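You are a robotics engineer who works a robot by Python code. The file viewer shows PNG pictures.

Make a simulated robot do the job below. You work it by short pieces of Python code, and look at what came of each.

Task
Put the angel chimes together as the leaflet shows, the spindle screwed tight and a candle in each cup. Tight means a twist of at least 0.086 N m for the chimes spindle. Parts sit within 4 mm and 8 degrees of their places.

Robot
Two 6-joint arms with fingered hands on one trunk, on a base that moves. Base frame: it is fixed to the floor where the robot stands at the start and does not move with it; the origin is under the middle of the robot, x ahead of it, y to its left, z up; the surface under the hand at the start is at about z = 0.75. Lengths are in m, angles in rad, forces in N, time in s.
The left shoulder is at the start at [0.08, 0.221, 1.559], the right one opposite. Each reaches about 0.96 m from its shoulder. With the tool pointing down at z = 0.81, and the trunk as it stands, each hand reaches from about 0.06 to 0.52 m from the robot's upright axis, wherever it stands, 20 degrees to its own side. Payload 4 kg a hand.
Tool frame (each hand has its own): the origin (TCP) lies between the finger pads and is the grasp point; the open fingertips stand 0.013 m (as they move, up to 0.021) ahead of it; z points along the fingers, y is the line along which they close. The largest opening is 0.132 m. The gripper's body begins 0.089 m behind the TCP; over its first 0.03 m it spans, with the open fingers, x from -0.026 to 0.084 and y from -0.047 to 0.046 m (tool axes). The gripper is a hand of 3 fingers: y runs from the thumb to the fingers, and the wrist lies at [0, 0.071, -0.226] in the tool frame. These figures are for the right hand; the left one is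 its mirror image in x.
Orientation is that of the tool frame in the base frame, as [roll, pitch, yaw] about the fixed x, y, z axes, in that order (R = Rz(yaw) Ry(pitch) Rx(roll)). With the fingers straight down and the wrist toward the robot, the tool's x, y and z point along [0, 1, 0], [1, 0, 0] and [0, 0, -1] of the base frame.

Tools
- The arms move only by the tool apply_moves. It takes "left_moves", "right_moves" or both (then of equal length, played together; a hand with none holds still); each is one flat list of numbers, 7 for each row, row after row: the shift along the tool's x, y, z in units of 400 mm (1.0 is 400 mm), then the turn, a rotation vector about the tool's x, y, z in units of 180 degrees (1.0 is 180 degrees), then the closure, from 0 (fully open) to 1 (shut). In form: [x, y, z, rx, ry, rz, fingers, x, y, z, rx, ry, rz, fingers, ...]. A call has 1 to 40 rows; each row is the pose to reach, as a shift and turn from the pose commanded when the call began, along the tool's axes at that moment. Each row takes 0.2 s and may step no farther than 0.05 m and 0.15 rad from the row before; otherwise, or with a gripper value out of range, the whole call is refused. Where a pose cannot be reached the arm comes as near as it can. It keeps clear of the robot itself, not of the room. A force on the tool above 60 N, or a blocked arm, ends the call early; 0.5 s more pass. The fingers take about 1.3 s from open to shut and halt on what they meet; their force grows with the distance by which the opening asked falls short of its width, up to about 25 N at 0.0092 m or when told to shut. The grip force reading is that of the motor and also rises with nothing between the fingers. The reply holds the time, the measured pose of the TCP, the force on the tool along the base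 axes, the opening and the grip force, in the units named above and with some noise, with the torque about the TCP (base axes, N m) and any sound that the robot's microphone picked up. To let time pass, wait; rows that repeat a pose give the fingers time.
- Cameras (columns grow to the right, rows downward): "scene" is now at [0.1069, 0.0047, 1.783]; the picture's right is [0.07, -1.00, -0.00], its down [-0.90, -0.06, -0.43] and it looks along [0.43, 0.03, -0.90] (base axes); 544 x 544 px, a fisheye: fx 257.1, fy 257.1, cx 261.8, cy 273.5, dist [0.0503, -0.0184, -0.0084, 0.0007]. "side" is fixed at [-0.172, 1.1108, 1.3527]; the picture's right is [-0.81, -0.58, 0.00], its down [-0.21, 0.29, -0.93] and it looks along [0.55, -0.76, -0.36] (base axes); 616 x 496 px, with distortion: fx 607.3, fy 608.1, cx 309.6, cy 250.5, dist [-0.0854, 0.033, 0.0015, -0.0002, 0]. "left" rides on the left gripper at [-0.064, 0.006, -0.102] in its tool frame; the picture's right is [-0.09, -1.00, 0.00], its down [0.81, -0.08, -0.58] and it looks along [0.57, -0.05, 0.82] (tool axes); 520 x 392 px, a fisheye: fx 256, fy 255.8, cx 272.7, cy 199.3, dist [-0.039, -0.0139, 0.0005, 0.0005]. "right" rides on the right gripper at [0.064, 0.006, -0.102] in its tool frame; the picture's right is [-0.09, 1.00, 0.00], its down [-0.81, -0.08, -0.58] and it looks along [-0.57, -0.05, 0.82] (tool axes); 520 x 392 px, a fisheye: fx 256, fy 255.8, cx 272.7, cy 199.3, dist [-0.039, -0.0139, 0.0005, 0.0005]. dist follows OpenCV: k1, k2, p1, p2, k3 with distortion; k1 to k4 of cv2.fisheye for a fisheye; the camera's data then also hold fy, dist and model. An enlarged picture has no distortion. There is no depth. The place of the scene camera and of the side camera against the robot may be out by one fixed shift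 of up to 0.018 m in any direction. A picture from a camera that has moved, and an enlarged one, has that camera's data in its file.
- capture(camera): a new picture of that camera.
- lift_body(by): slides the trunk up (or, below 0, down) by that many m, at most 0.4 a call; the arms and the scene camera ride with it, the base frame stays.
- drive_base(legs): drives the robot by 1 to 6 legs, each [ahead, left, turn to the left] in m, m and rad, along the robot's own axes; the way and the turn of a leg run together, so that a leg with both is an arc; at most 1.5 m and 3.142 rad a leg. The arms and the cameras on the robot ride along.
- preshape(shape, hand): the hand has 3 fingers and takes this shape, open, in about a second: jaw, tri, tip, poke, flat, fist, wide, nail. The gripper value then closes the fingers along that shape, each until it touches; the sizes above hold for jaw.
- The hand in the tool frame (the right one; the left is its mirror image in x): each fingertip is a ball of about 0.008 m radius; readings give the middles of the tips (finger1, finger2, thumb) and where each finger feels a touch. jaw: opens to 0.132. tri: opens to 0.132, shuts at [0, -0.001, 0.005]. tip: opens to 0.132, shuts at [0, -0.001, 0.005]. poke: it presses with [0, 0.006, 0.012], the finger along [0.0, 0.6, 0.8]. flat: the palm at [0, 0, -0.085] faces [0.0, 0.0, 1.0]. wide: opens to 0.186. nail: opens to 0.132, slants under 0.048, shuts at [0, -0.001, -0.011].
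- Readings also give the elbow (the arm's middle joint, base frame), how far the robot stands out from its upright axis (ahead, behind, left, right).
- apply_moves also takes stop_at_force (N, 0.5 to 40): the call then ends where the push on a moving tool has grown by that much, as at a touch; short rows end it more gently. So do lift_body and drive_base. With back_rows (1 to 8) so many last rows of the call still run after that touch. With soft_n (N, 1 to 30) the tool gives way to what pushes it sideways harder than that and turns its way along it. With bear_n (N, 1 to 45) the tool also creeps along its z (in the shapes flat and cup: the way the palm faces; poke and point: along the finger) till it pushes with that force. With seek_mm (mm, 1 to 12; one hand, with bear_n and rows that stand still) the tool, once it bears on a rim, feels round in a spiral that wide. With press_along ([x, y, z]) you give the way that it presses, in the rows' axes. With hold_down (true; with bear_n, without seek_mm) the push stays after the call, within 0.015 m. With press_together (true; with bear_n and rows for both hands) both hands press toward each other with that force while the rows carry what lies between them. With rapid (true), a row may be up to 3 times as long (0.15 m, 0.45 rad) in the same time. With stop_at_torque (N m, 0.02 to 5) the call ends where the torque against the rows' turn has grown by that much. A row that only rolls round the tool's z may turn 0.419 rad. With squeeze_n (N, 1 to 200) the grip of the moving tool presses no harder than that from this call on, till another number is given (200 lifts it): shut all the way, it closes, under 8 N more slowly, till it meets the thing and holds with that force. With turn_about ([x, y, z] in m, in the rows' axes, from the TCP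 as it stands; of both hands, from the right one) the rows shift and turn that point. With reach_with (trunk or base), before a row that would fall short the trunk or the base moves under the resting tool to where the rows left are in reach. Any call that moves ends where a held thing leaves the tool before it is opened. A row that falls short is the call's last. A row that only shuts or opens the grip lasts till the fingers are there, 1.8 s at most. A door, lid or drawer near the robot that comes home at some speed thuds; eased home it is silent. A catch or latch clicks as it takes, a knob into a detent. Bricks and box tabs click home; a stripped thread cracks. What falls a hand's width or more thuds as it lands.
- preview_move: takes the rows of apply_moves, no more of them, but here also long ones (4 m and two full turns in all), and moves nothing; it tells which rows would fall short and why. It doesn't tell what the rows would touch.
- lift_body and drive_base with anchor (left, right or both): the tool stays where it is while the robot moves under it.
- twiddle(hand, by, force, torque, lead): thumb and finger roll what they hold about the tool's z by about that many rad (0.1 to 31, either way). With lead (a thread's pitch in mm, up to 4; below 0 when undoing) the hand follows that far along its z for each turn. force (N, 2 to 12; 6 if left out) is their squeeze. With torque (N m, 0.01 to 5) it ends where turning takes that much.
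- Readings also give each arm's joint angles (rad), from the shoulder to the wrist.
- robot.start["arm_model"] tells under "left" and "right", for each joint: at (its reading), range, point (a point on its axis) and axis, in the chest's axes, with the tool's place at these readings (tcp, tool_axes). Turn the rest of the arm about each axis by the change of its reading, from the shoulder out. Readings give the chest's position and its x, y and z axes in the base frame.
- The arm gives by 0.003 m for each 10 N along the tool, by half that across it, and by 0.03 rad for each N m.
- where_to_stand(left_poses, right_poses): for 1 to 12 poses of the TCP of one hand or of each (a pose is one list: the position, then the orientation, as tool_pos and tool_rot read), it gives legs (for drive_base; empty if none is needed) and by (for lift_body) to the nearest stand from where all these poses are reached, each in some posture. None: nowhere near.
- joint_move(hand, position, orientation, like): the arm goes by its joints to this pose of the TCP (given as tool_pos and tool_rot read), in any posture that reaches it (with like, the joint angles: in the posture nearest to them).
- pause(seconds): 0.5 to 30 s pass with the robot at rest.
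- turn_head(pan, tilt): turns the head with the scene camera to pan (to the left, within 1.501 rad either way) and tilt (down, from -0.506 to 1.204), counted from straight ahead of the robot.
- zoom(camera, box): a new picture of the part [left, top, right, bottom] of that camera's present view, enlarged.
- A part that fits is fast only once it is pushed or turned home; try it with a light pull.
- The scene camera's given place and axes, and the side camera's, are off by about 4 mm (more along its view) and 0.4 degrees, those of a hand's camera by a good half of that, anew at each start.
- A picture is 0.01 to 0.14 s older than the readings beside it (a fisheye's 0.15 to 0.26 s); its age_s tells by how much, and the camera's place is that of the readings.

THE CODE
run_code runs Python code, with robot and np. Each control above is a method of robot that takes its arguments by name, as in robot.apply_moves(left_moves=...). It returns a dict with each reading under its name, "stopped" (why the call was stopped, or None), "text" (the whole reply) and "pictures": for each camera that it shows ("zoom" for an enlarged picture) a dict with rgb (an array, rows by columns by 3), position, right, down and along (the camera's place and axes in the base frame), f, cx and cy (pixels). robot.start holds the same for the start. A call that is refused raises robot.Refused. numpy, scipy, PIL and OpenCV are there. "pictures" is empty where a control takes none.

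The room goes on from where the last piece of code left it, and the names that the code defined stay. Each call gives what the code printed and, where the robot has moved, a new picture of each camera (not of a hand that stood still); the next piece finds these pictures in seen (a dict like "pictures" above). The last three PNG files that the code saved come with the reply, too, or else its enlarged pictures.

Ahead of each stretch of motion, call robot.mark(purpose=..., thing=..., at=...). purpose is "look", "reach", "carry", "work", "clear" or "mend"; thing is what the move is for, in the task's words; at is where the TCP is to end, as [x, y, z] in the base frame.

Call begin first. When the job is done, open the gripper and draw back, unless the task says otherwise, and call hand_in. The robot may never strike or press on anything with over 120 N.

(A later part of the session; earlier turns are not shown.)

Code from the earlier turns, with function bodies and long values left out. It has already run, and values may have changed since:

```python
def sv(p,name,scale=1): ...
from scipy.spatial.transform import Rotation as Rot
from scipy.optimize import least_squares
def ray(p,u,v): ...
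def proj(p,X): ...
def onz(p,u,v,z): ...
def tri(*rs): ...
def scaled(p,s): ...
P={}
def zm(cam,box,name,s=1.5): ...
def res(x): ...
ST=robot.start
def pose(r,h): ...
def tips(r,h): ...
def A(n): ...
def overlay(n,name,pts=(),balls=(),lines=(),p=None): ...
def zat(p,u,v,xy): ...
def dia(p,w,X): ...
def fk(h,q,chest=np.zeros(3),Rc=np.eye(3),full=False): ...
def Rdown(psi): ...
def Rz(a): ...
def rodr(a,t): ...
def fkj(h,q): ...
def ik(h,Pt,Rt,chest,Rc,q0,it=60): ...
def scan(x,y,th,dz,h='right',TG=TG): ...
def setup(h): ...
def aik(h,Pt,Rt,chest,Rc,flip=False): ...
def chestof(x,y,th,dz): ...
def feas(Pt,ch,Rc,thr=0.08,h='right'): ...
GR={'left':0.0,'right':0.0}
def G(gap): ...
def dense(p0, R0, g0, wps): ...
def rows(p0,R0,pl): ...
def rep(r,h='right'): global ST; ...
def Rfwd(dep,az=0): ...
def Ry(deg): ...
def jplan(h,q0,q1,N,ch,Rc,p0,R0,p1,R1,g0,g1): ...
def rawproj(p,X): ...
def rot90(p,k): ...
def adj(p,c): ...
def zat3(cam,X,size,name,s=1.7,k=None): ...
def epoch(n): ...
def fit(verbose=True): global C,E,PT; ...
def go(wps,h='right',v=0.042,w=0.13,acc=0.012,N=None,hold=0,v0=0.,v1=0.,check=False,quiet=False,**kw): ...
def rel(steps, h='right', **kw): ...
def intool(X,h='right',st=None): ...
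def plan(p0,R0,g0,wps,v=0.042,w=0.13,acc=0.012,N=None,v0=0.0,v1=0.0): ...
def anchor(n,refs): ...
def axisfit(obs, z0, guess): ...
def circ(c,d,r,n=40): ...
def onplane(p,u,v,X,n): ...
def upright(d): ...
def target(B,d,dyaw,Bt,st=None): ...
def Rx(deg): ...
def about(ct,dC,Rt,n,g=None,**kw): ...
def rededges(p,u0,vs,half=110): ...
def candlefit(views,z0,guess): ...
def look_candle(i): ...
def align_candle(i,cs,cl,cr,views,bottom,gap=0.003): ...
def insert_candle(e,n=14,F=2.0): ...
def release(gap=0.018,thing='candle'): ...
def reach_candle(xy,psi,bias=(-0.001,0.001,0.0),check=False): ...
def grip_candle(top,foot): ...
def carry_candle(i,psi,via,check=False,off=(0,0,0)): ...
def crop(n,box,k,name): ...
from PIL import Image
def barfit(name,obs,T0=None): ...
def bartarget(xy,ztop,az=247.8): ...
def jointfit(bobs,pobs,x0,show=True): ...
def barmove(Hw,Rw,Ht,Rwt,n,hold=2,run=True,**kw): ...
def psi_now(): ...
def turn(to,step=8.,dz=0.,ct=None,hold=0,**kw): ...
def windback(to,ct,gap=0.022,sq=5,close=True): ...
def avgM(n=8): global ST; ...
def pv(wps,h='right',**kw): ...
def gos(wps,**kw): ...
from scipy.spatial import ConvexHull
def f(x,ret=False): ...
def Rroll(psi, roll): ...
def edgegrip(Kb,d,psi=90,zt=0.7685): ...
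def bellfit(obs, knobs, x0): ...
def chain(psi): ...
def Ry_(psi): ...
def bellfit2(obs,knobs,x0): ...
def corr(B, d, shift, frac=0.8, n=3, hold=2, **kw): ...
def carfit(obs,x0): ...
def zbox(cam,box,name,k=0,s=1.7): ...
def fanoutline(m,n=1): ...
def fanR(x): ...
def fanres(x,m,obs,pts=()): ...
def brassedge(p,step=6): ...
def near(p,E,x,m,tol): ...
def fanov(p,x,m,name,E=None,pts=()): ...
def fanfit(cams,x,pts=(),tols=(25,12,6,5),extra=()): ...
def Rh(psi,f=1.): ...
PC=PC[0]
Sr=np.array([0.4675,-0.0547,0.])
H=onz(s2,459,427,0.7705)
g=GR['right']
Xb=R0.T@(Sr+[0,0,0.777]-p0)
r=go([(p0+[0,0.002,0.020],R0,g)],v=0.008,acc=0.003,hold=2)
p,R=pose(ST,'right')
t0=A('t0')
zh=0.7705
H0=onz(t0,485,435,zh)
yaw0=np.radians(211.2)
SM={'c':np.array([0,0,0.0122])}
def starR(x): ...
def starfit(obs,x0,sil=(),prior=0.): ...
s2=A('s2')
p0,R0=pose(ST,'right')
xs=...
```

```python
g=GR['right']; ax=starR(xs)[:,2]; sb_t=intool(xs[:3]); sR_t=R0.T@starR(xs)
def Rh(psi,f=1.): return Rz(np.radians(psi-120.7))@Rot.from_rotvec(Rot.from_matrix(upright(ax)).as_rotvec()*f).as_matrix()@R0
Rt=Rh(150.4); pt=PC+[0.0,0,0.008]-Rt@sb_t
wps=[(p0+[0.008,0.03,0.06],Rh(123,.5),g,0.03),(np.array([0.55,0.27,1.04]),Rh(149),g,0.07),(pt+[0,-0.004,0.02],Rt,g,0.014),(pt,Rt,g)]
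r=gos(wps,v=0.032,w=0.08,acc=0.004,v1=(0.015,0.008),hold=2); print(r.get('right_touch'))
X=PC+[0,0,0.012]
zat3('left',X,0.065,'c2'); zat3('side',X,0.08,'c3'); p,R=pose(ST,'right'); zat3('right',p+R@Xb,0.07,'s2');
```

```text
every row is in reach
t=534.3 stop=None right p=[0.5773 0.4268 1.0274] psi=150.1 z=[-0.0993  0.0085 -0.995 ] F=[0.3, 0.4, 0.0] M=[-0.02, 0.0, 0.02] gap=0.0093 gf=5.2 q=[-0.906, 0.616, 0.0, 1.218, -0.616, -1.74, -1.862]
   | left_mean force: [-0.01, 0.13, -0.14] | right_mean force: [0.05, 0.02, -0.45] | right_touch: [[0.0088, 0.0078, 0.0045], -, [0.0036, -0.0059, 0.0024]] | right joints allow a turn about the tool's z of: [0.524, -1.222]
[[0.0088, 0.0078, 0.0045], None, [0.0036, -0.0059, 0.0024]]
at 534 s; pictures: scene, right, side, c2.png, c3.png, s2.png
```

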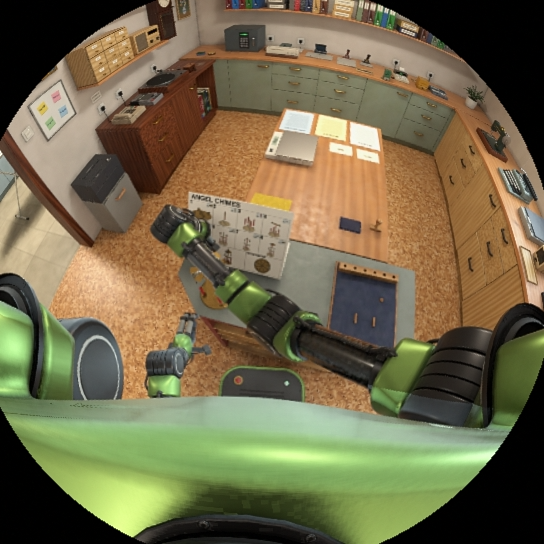

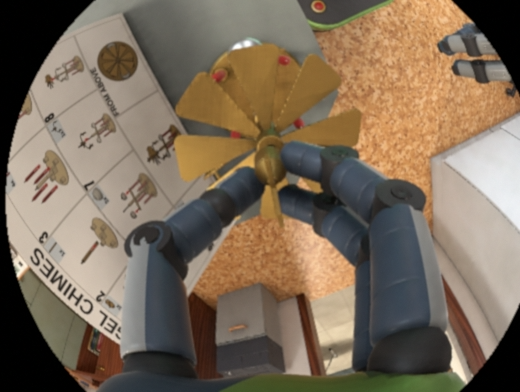

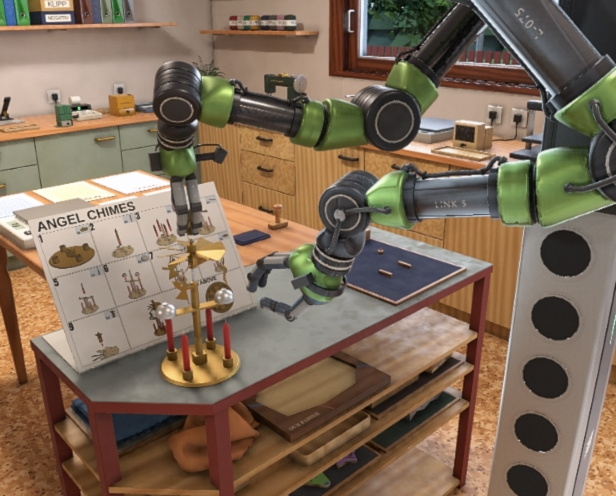

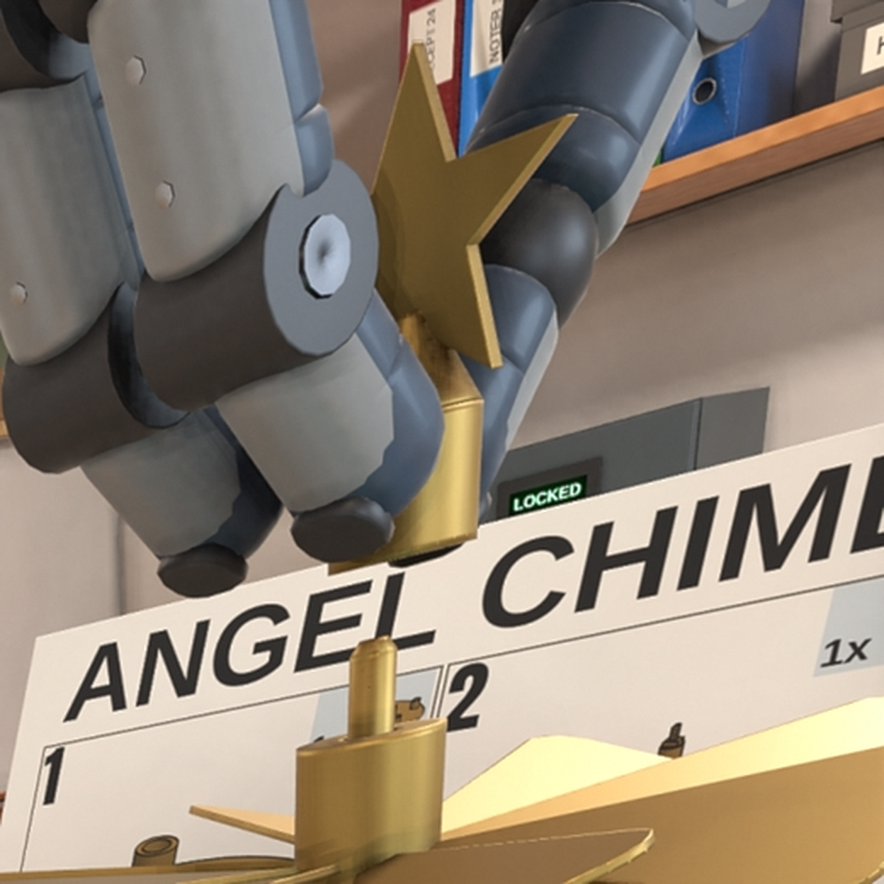

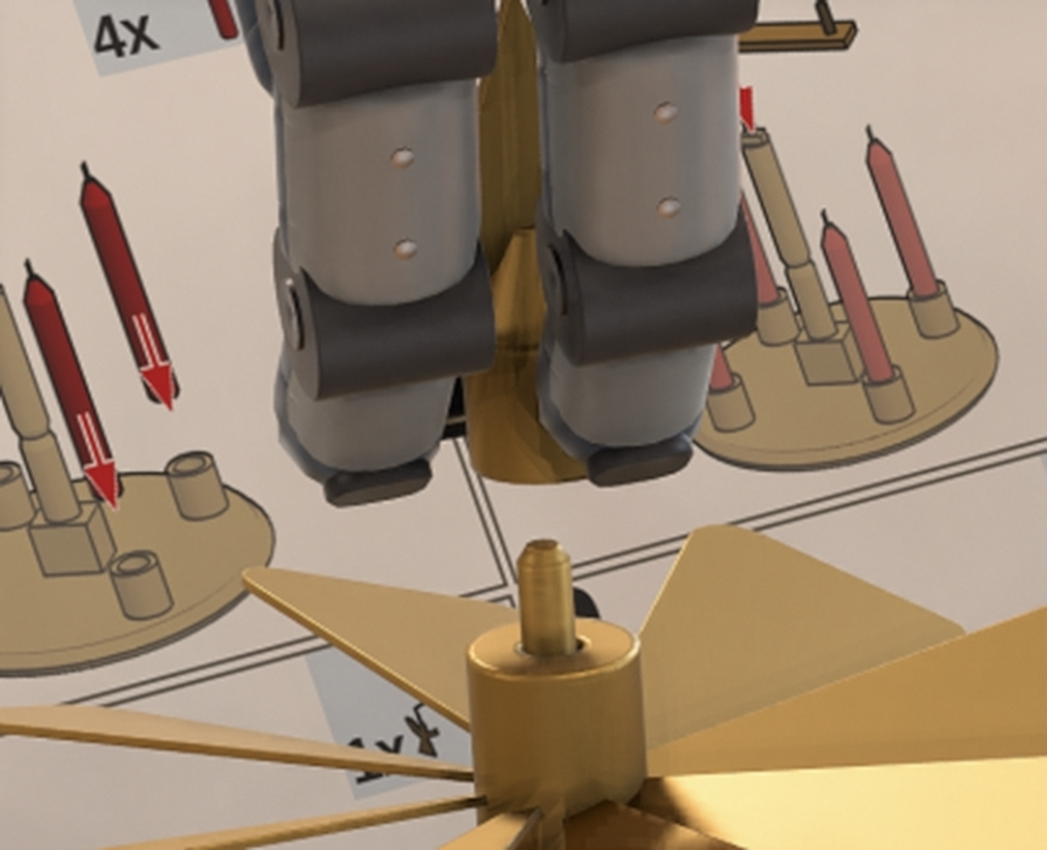

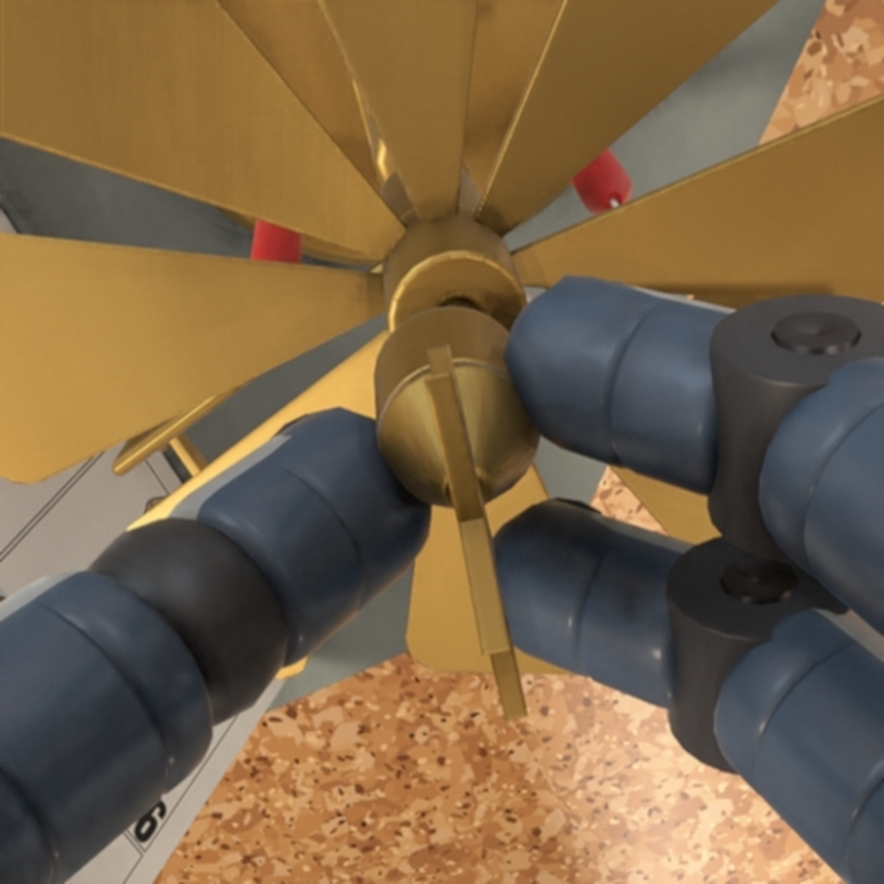

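```python
PC=tri(ray(A('c2'),375,641),ray(A('c3'),542,545)); print(PC); PC=PC[0]
c2=anchor('c2',[(PC,375,641)]); c3=anchor('c3',[(PC,542,545)]); SM['k']=np.array([0,0,0.022])
p,R=pose(ST,'right'); x0=np.r_[p+R@sb_t,0,0,np.radians(246)]
xs2=starfit([(c2,419,43,'t'),(c2,572,116,'a'),(c2,495,366,'l'),(c3,526,228,'k')],x0,sil=[(c2,[(329,568),(477,535),(483,402),(440,550)]),(c3,[(465,390),(468,455),(520,484),(565,481)])])
print((xs2[:3]-PC)*1000); ax=starR(xs2)[:,2]
L=[circ(xs2[:3]+ax*z,ax,0.0075) for z in (0,0.0122)]
overlay('c2','o1',pts=[PC]+[xs2[:3]+starR(xs2)@v for v in SM.values()],lines=L,p=c2); overlay('c3','o2',pts=[PC,xs2[:3]]+[xs2[:3]+starR(xs2)@v for v in SM.values()],lines=L,p=c3)
```

```text
(array([0.5737, 0.4224, 1.0063]), [np.float64(0.2), np.float64(0.2)])
c2 anchor mm 0.17
c3 anchor mm 0.17
res [ 0.13  0.19 -0.12 -0.76  0.17  0.61  0.5   0.29  0.02 -0.19  0.33  0.28 -0.41 -0.21  0.12 -0.01  0.   -0.   -0.  ]
 bottom [0.5746 0.42   1.0141] axis [ 0.001 -0.     1.   ] yaw 244.2
[ 0.9114 -2.4149  7.8282]
at 534 s; pictures: o1.png, o2.png
```

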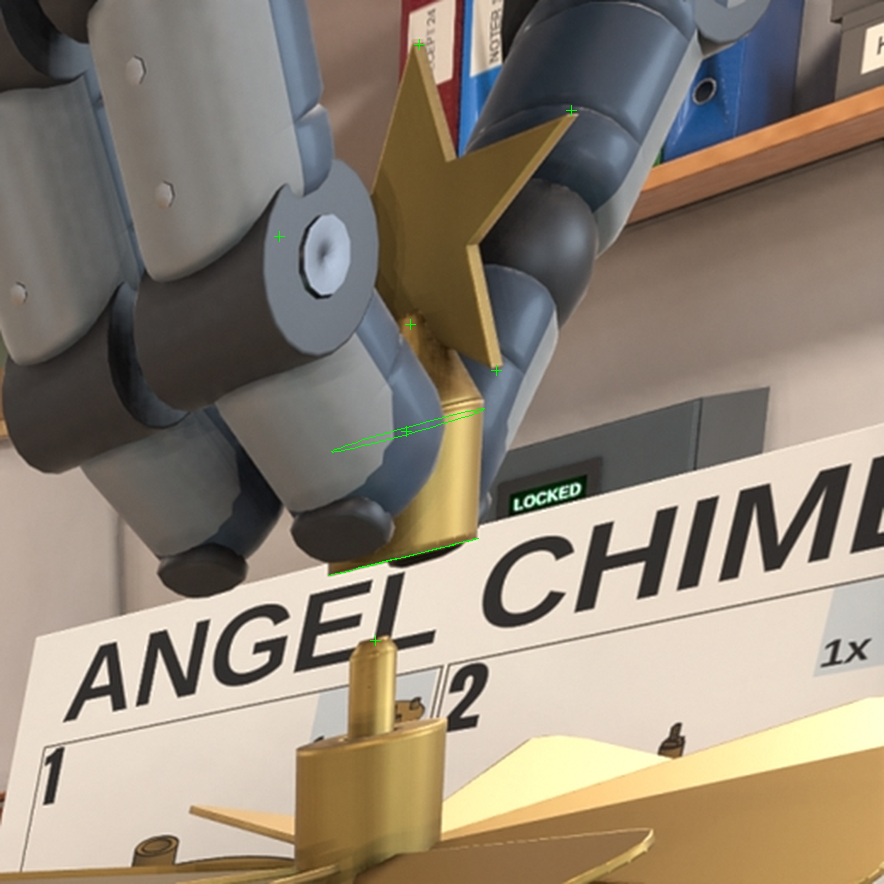

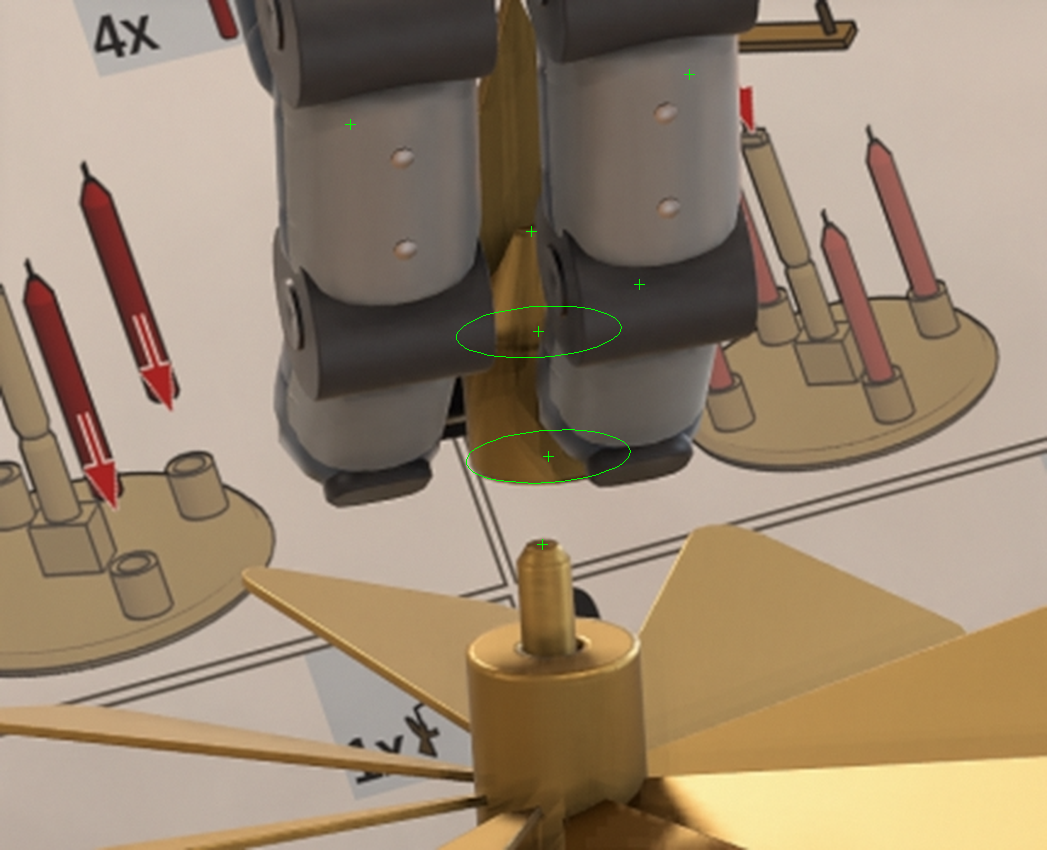

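```python
g=GR['right']
r=rel([(-0.0003,0.0008,-0.0015,0,g),(-0.0006,0.0016,-0.003,0,g)]+[(-0.0007,0.002,-0.0045,0,g)]*3,stop_at_force=2)
zat3('left',X,0.065,'c2'); zat3('side',X,0.08,'c3');
```

```text
t=535.5 stop=None right p=[0.5783 0.4274 1.0238] psi=150.1 z=[-0.0993  0.0085 -0.995 ] F=[0.2, 0.5, -0.1] M=[0.03, 0.0, 0.0] gap=0.0076 gf=4.6 q=[-0.908, 0.62, 0.0, 1.204, -0.614, -1.731, -1.854]
   | left_mean force: [0.25, 0.14, -0.39] | right_mean force: [0.29, 0.1, -0.33] | right_touch: [[0.0091, 0.0068, 0.0042], -, [0.0031, -0.0055, 0.003]] | right joints allow a turn about the tool's z of: [0.524, -1.222]
at 536 s; pictures: scene, right, side, c2.png, c3.png
```

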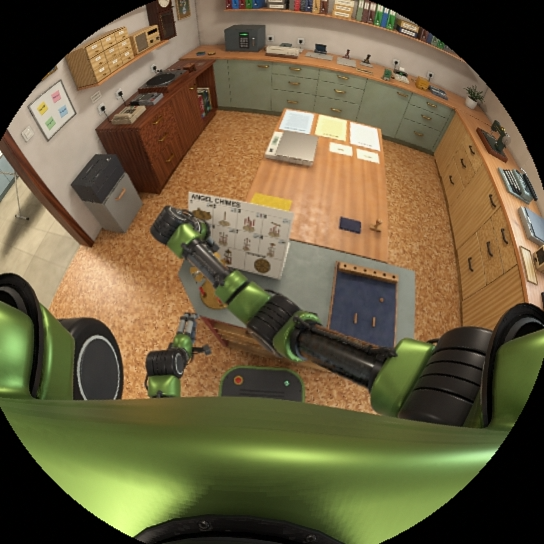

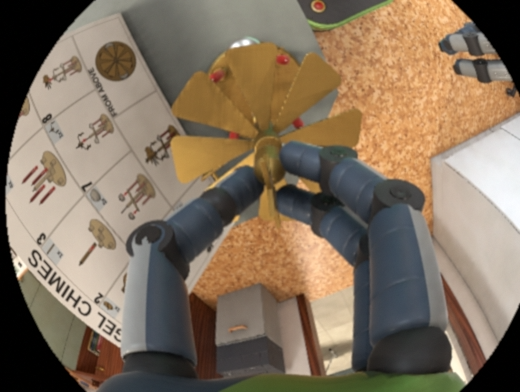

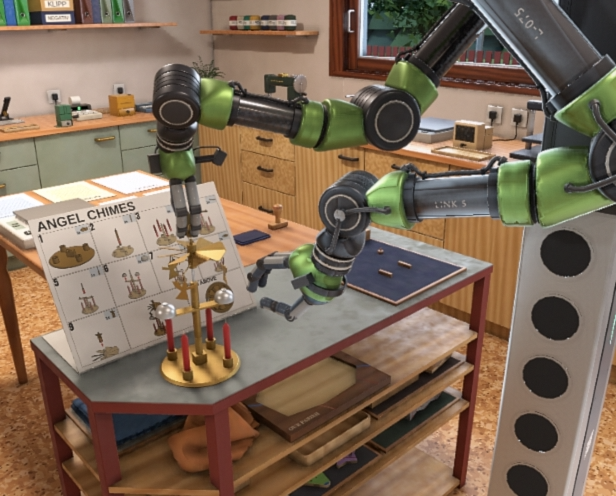

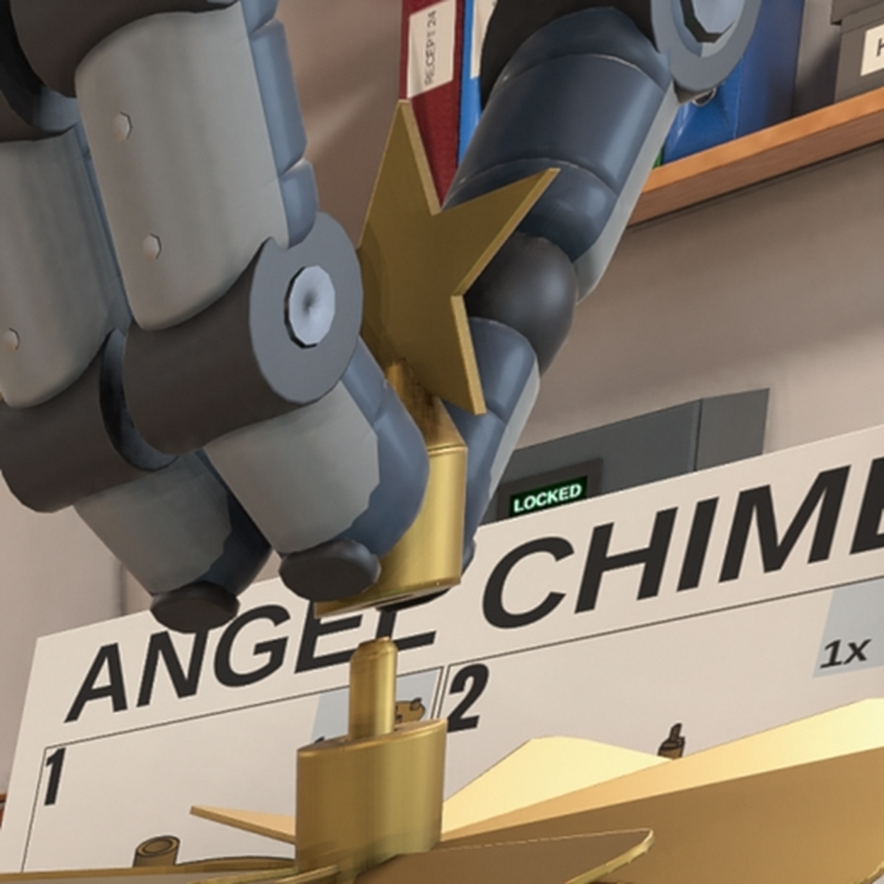

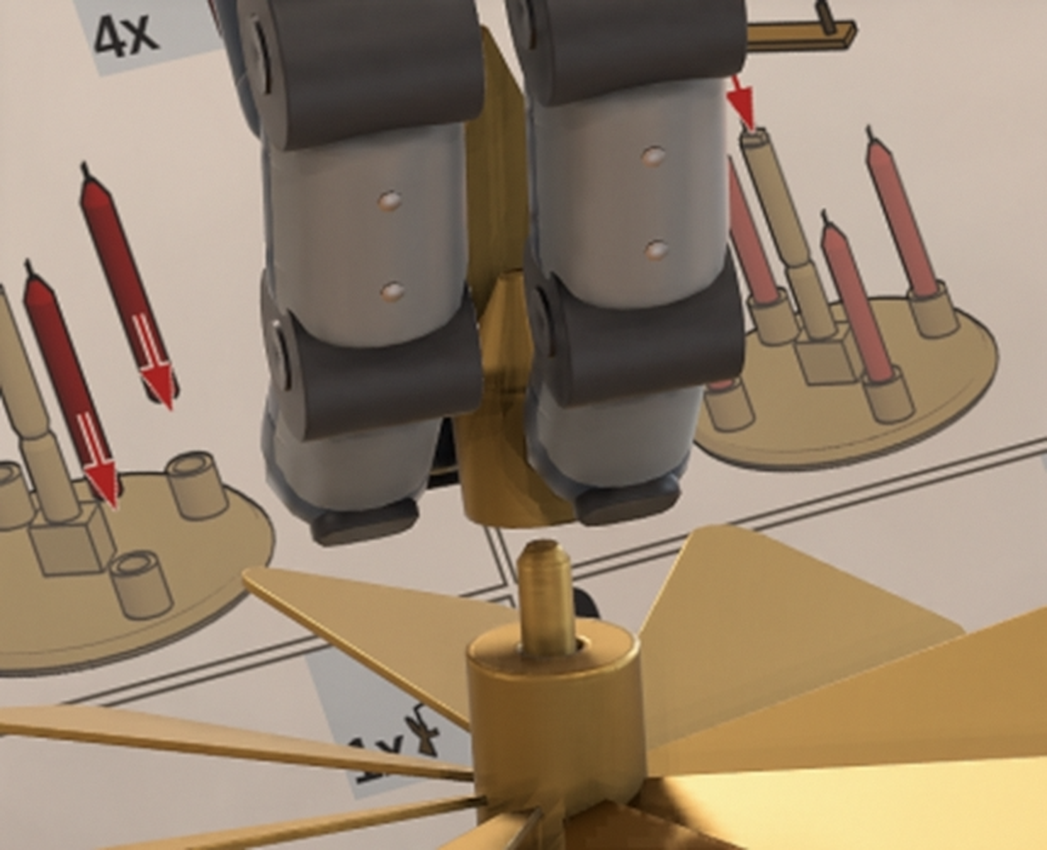

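```python
zat3('left',PC+[0,0,0.004],0.036,'c4'); zat3('side',PC+[0,0,0.004],0.06,'c5')
im=Image.fromarray(np.ascontiguousarray(P['c5']['rgb'])).crop((350,130,700,680)).resize((700,1100),Image.BICUBIC); im=Image.fromarray(np.clip(np.array(im).astype(float)*1.5,0,255).astype('uint8')); im.save('o1.png')
```

```text
at 536 s; pictures: c4.png, c5.png, o1.png
```

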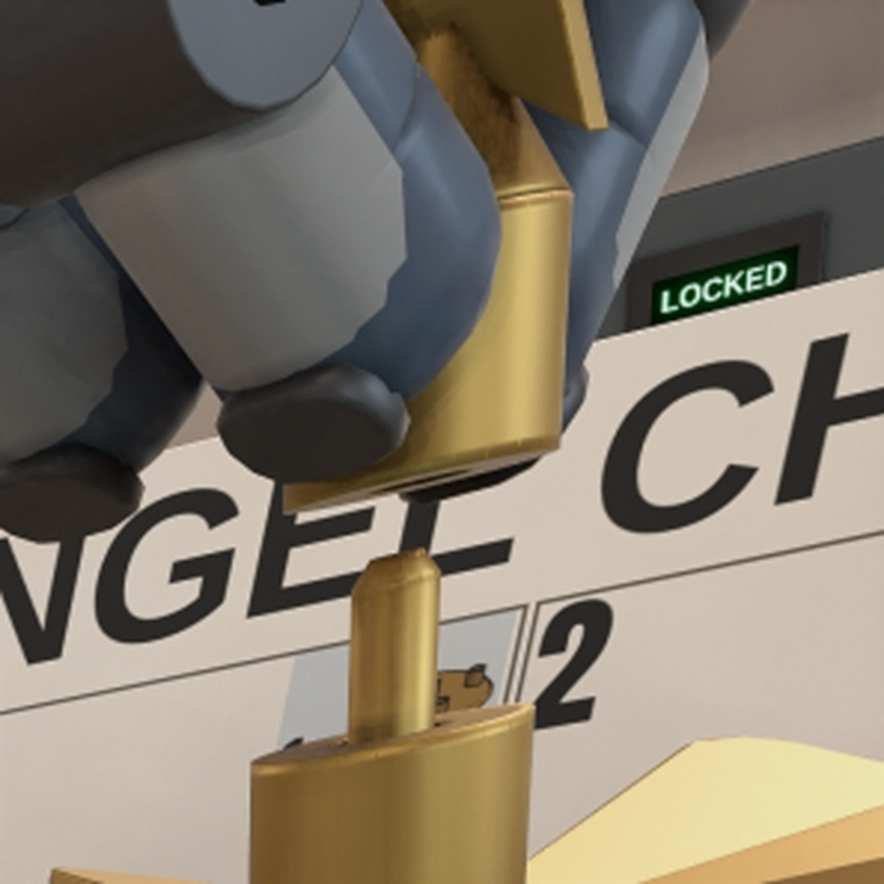

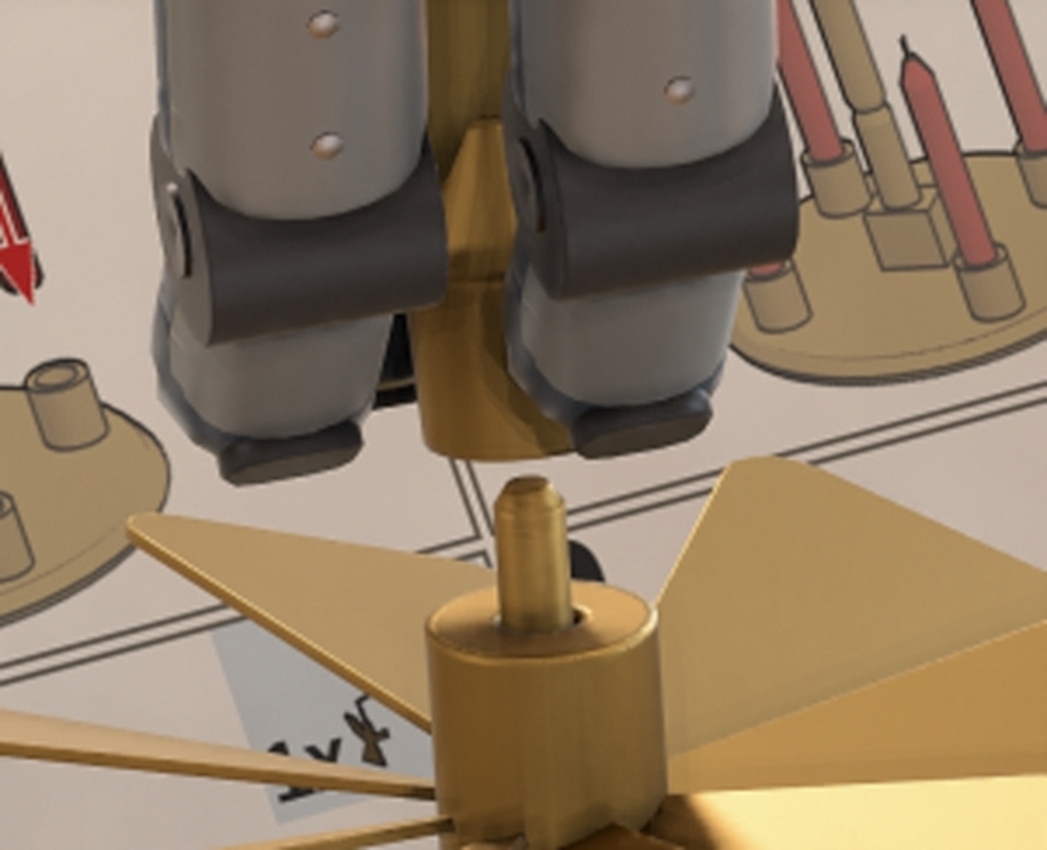

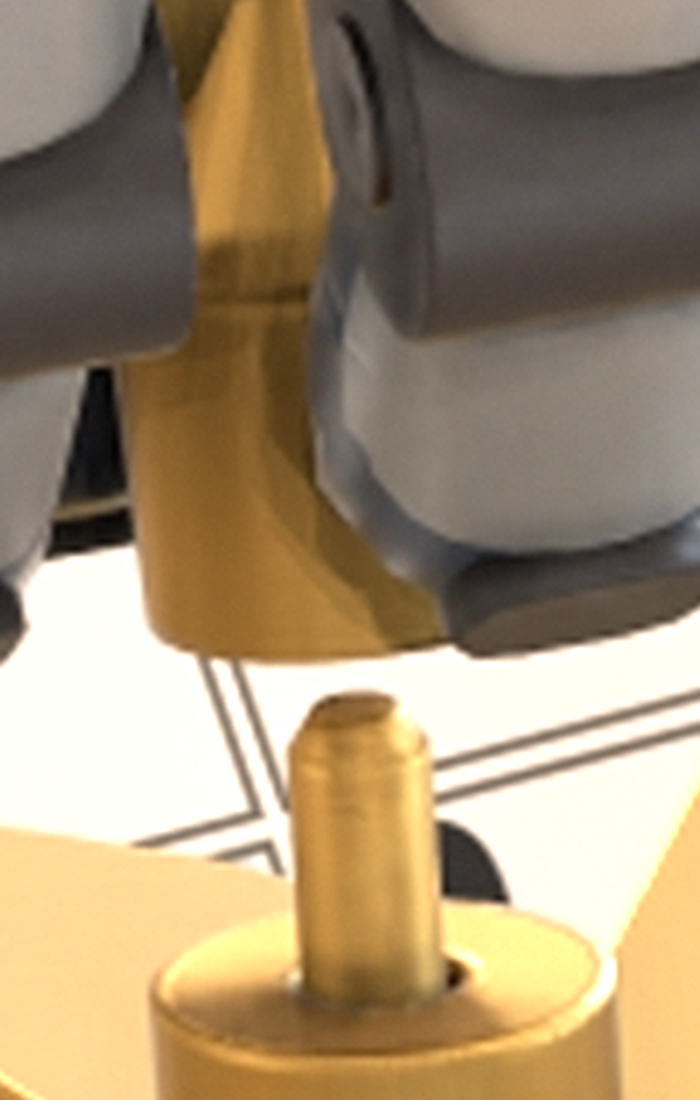

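```python
g=GR['right']
st=[(-0.0001,0.0005,-0.0007,0,g),(-0.0002,0.0009,-0.0014,0,g)]+[(-0.0002,0.0009,-0.0014-0.0013*i,0,g) for i in range(1,13)]
r=rel(st,stop_at_force=1.8); print(r.get('right_touch'))
zat3('left',X-[0,0,0.006],0.065,'c2'); zat3('side',X-[0,0,0.006],0.08,'c3');
```

```text
t=539.0 stop=stopped in row 14 (right hand): the force on the tool changed by as much as was asked; the commanded pose now lies on the row's line, as far along as the tool got right p=[0.579  0.4298 1.01  ] psi=150.1 z=[-0.0993  0.0085 -0.995 ] F=[1.1, -0.5, 0.4] M=[0.0, -0.03, 0.02] gap=0.0077 gf=4.9 q=[-0.911, 0.614, 0.0, 1.168, -0.613, -1.7, -1.827]
   | right_touch: [[0.0088, 0.0087, 0.0038], -, [0.0037, -0.0045, 0.003]] | right joints allow a turn about the tool's z of: [0.698, -1.222] | stopped in row 14 (right hand): the force on the tool changed by as much as was asked; the commanded pose now lies on the row's line, as far along as the tool got
[[0.0088, 0.0087, 0.0038], None, [0.0037, -0.0045, 0.003]]
at 539 s; pictures: scene, right, side, c2.png, c3.png
```

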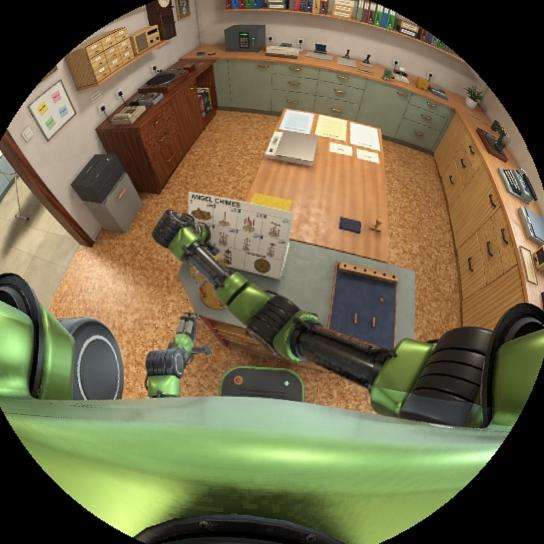

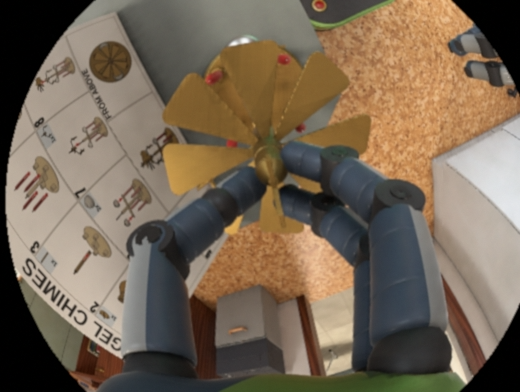

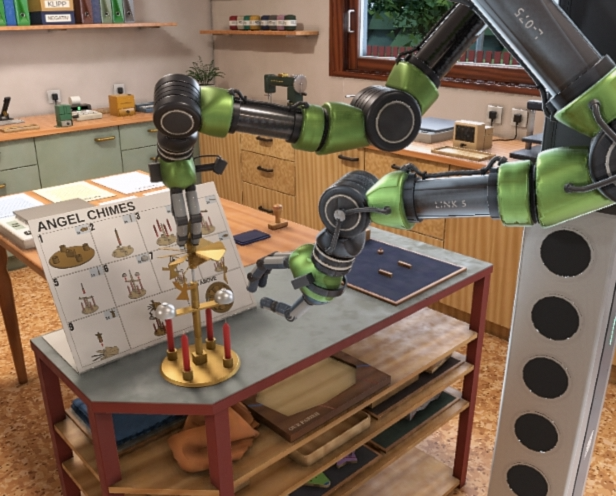

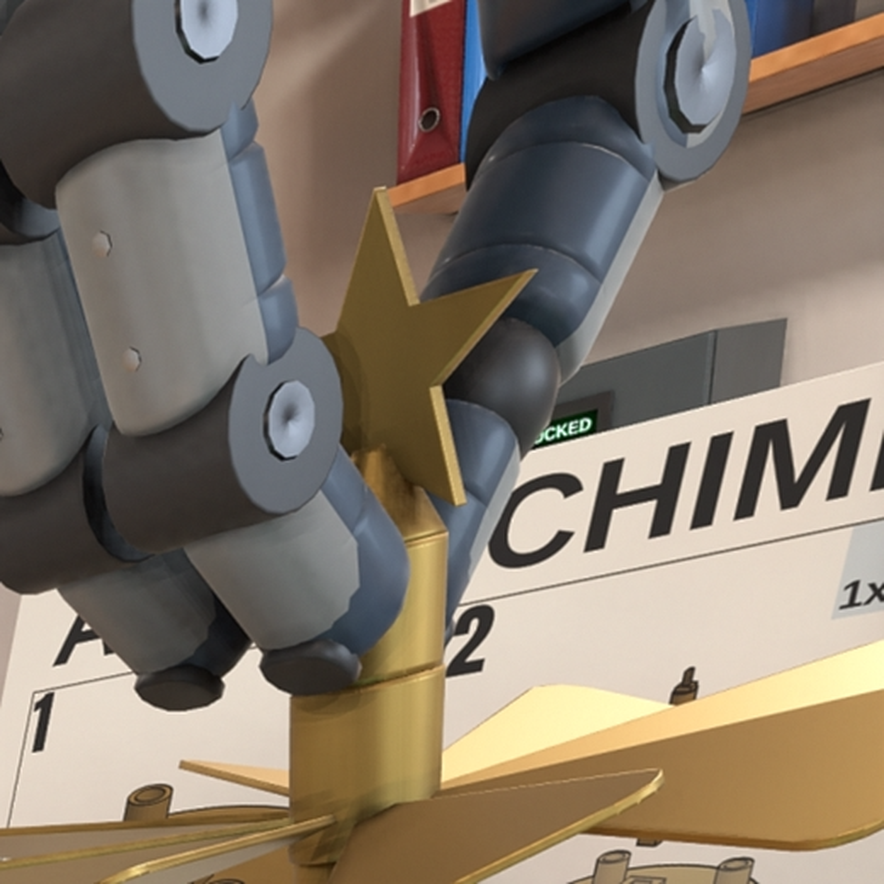

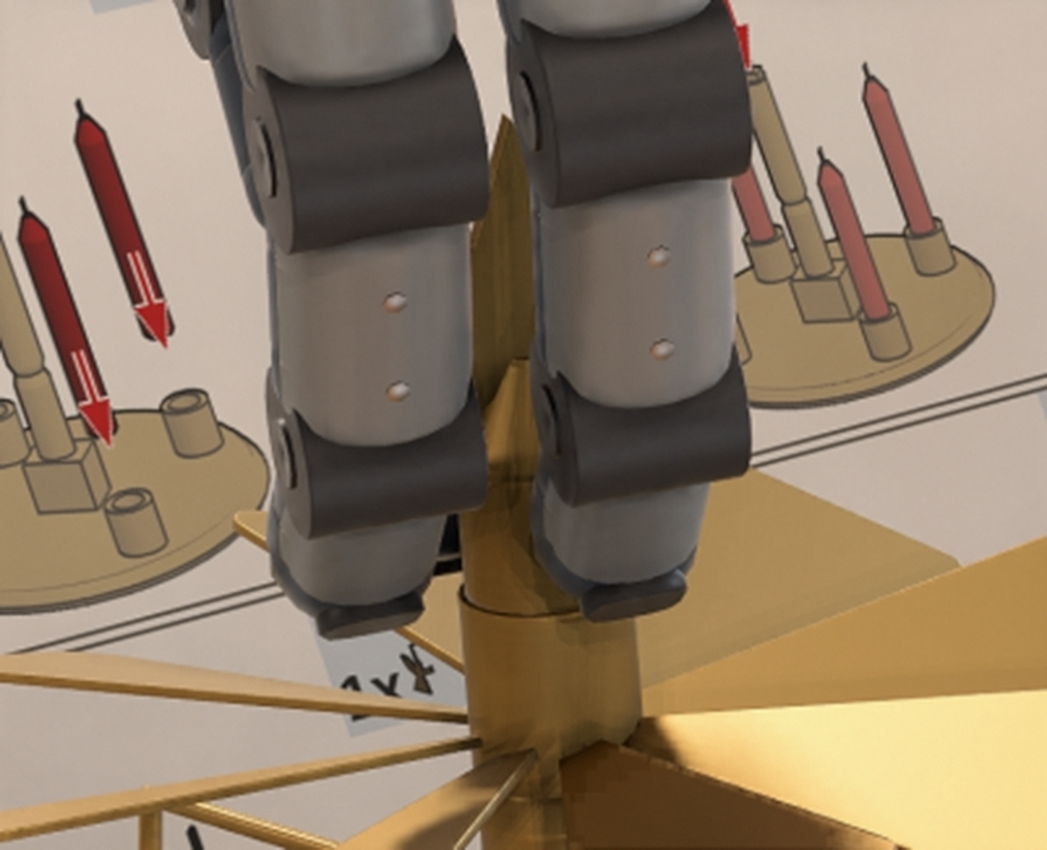

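```python
ok=release(0.050,'star'); print(ok, ST.get('right_touch'),ST['right_fingertips'])
zat3('left',X-[0,0,0.006],0.09,'c2'); zat3('side',X-[0,0,0.03],0.16,'c3');
```

```text
t=540.4 stop=None right p=[0.579  0.4298 1.0101] psi=150.1 z=[-0.0993  0.0085 -0.995 ] F=[0.9, -0.1, -0.2] M=[0.01, 0.01, 0.02] gap=0.0482 gf=0.3 q=[-0.909, 0.614, 0.0, 1.168, -0.613, -1.7, -1.827]
   | left_mean force: [0.3, -0.15, 0.01] | right_mean force: [0.07, -0.07, 0.17] | right joints allow a turn about the tool's z of: [0.698, -1.222]
True None [[0.0121, 0.0327, 0.0057], [-0.0126, 0.0317, 0.0056], [0.0, -0.0336, 0.004]]
at 540 s; pictures: scene, right, side, c2.png, c3.png
```

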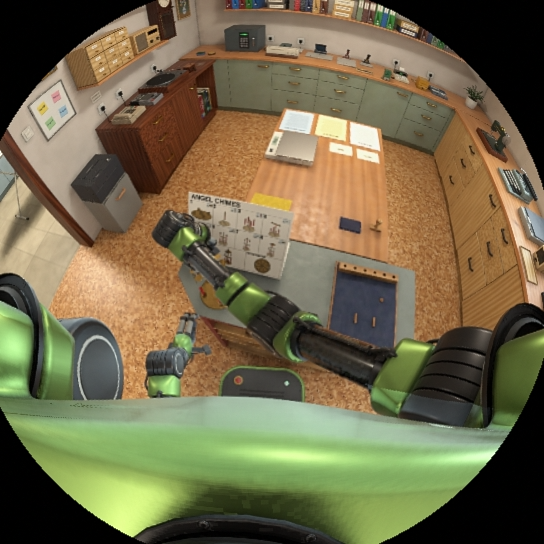

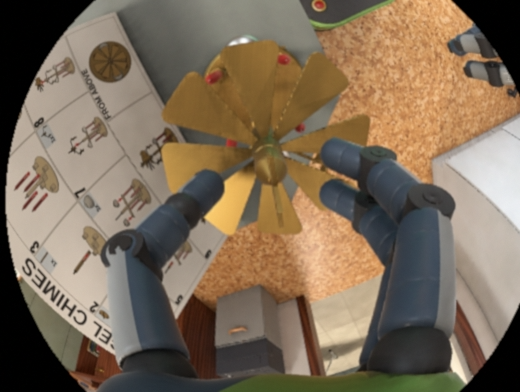

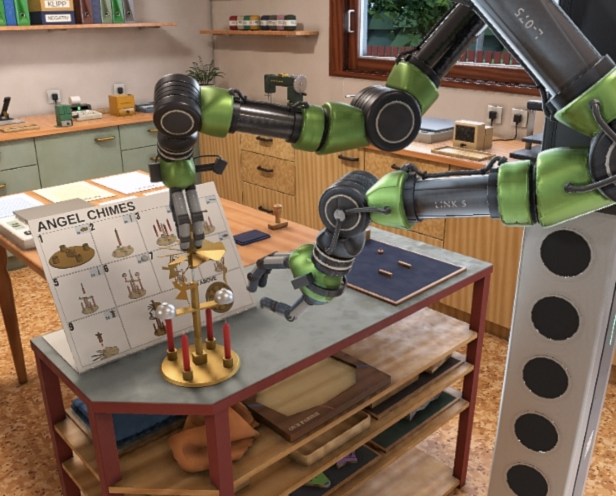

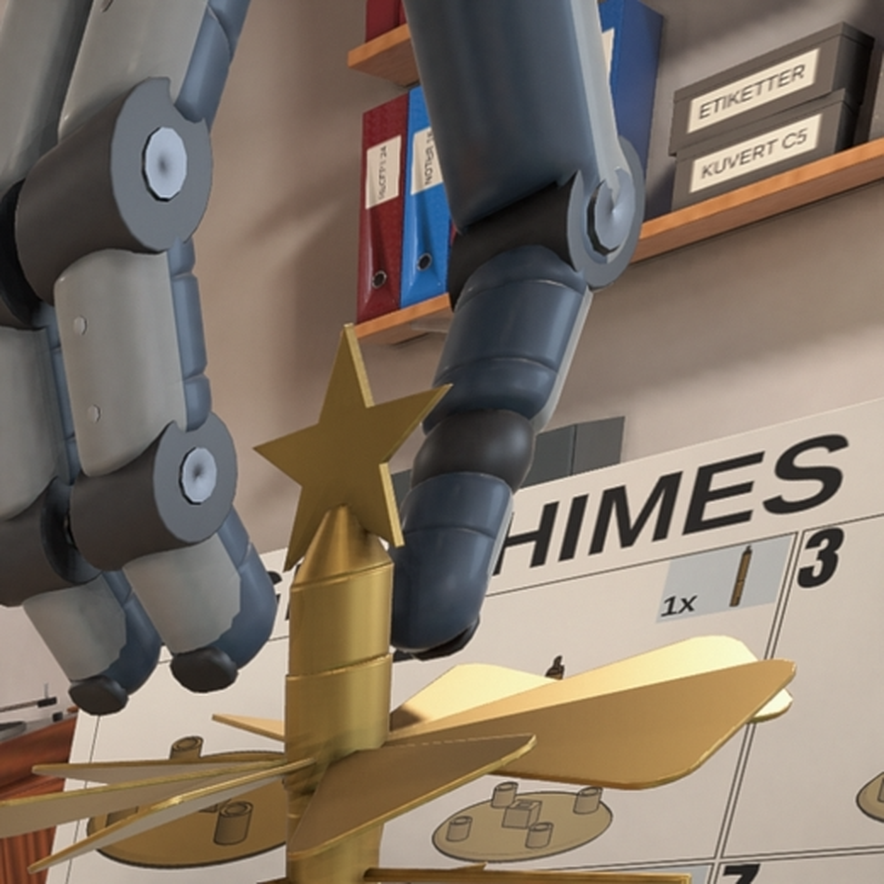

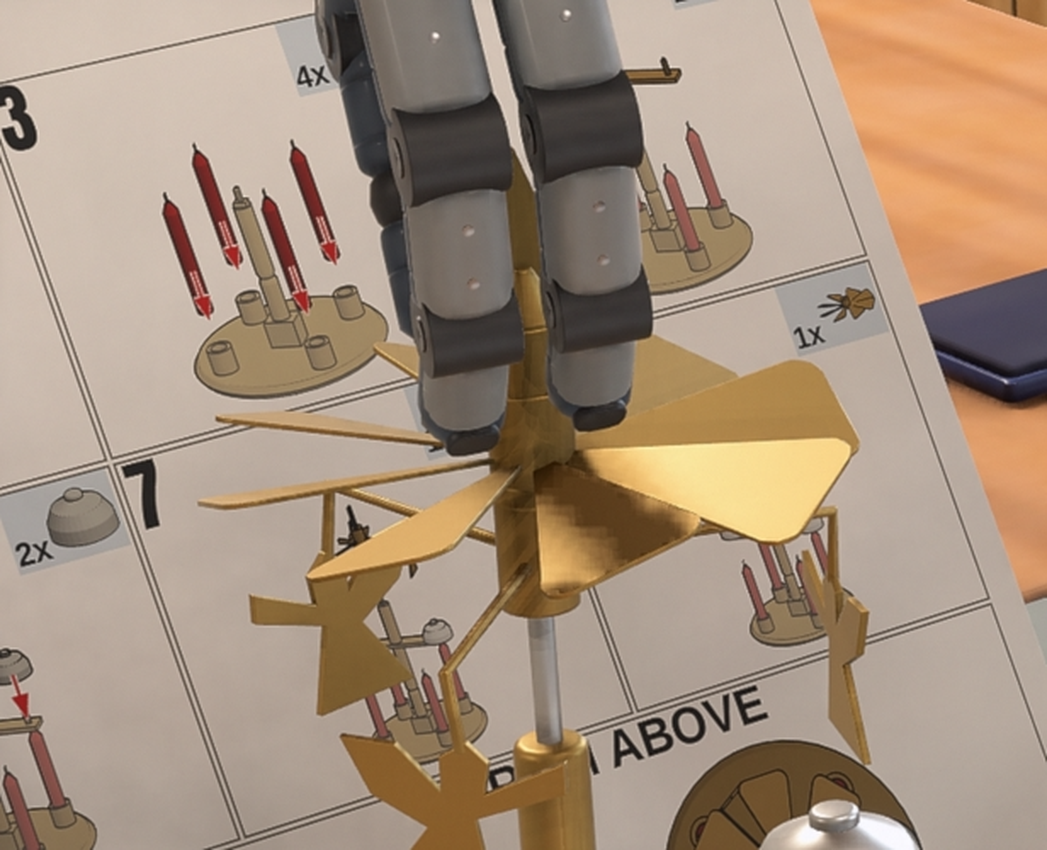

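```python
p0,R0=pose(ST,'right'); pe=np.array([0.50,0.10,1.04])
wps=[(p0+[0,-0.002,0.062],R0,G(0.06),0.015),(np.array([0.555,0.32,1.08]),Rdown(150),G(0.085),0.04),(pe,Rdown(135),G(0.10))]
robot.mark(purpose='clear',thing='angel chimes',at=[float(x) for x in pe])
r=gos(wps,v0=(0.04,0.015),hold=2)
zat3('side',[0.574,0.4235,0.90],0.40,'z1'); zat3('left',[0.574,0.4235,0.90],0.30,'z2'); zat3('scene',[0.574,0.4235,0.88],0.30,'z3');
```

```text
every row is in reach
t=544.6 stop=None right p=[0.4989 0.0997 1.0375] psi=134.9 z=[ 0.004   0.0031 -1.    ] F=[0.6, 0.0, -1.1] M=[0.02, -0.01, -0.03] gap=0.1005 gf=0.1 q=[-0.522, -0.098, 0.0, 2.229, -0.702, -1.841, -2.121]
   | left_mean force: [0.0, -0.29, 0.12] | right_mean force: [0.27, -0.33, -0.06] | right joints allow a turn about the tool's z of: [0.175, -0.873]
at 545 s; pictures: scene, right, side, z1.png, z2.png, z3.png
```

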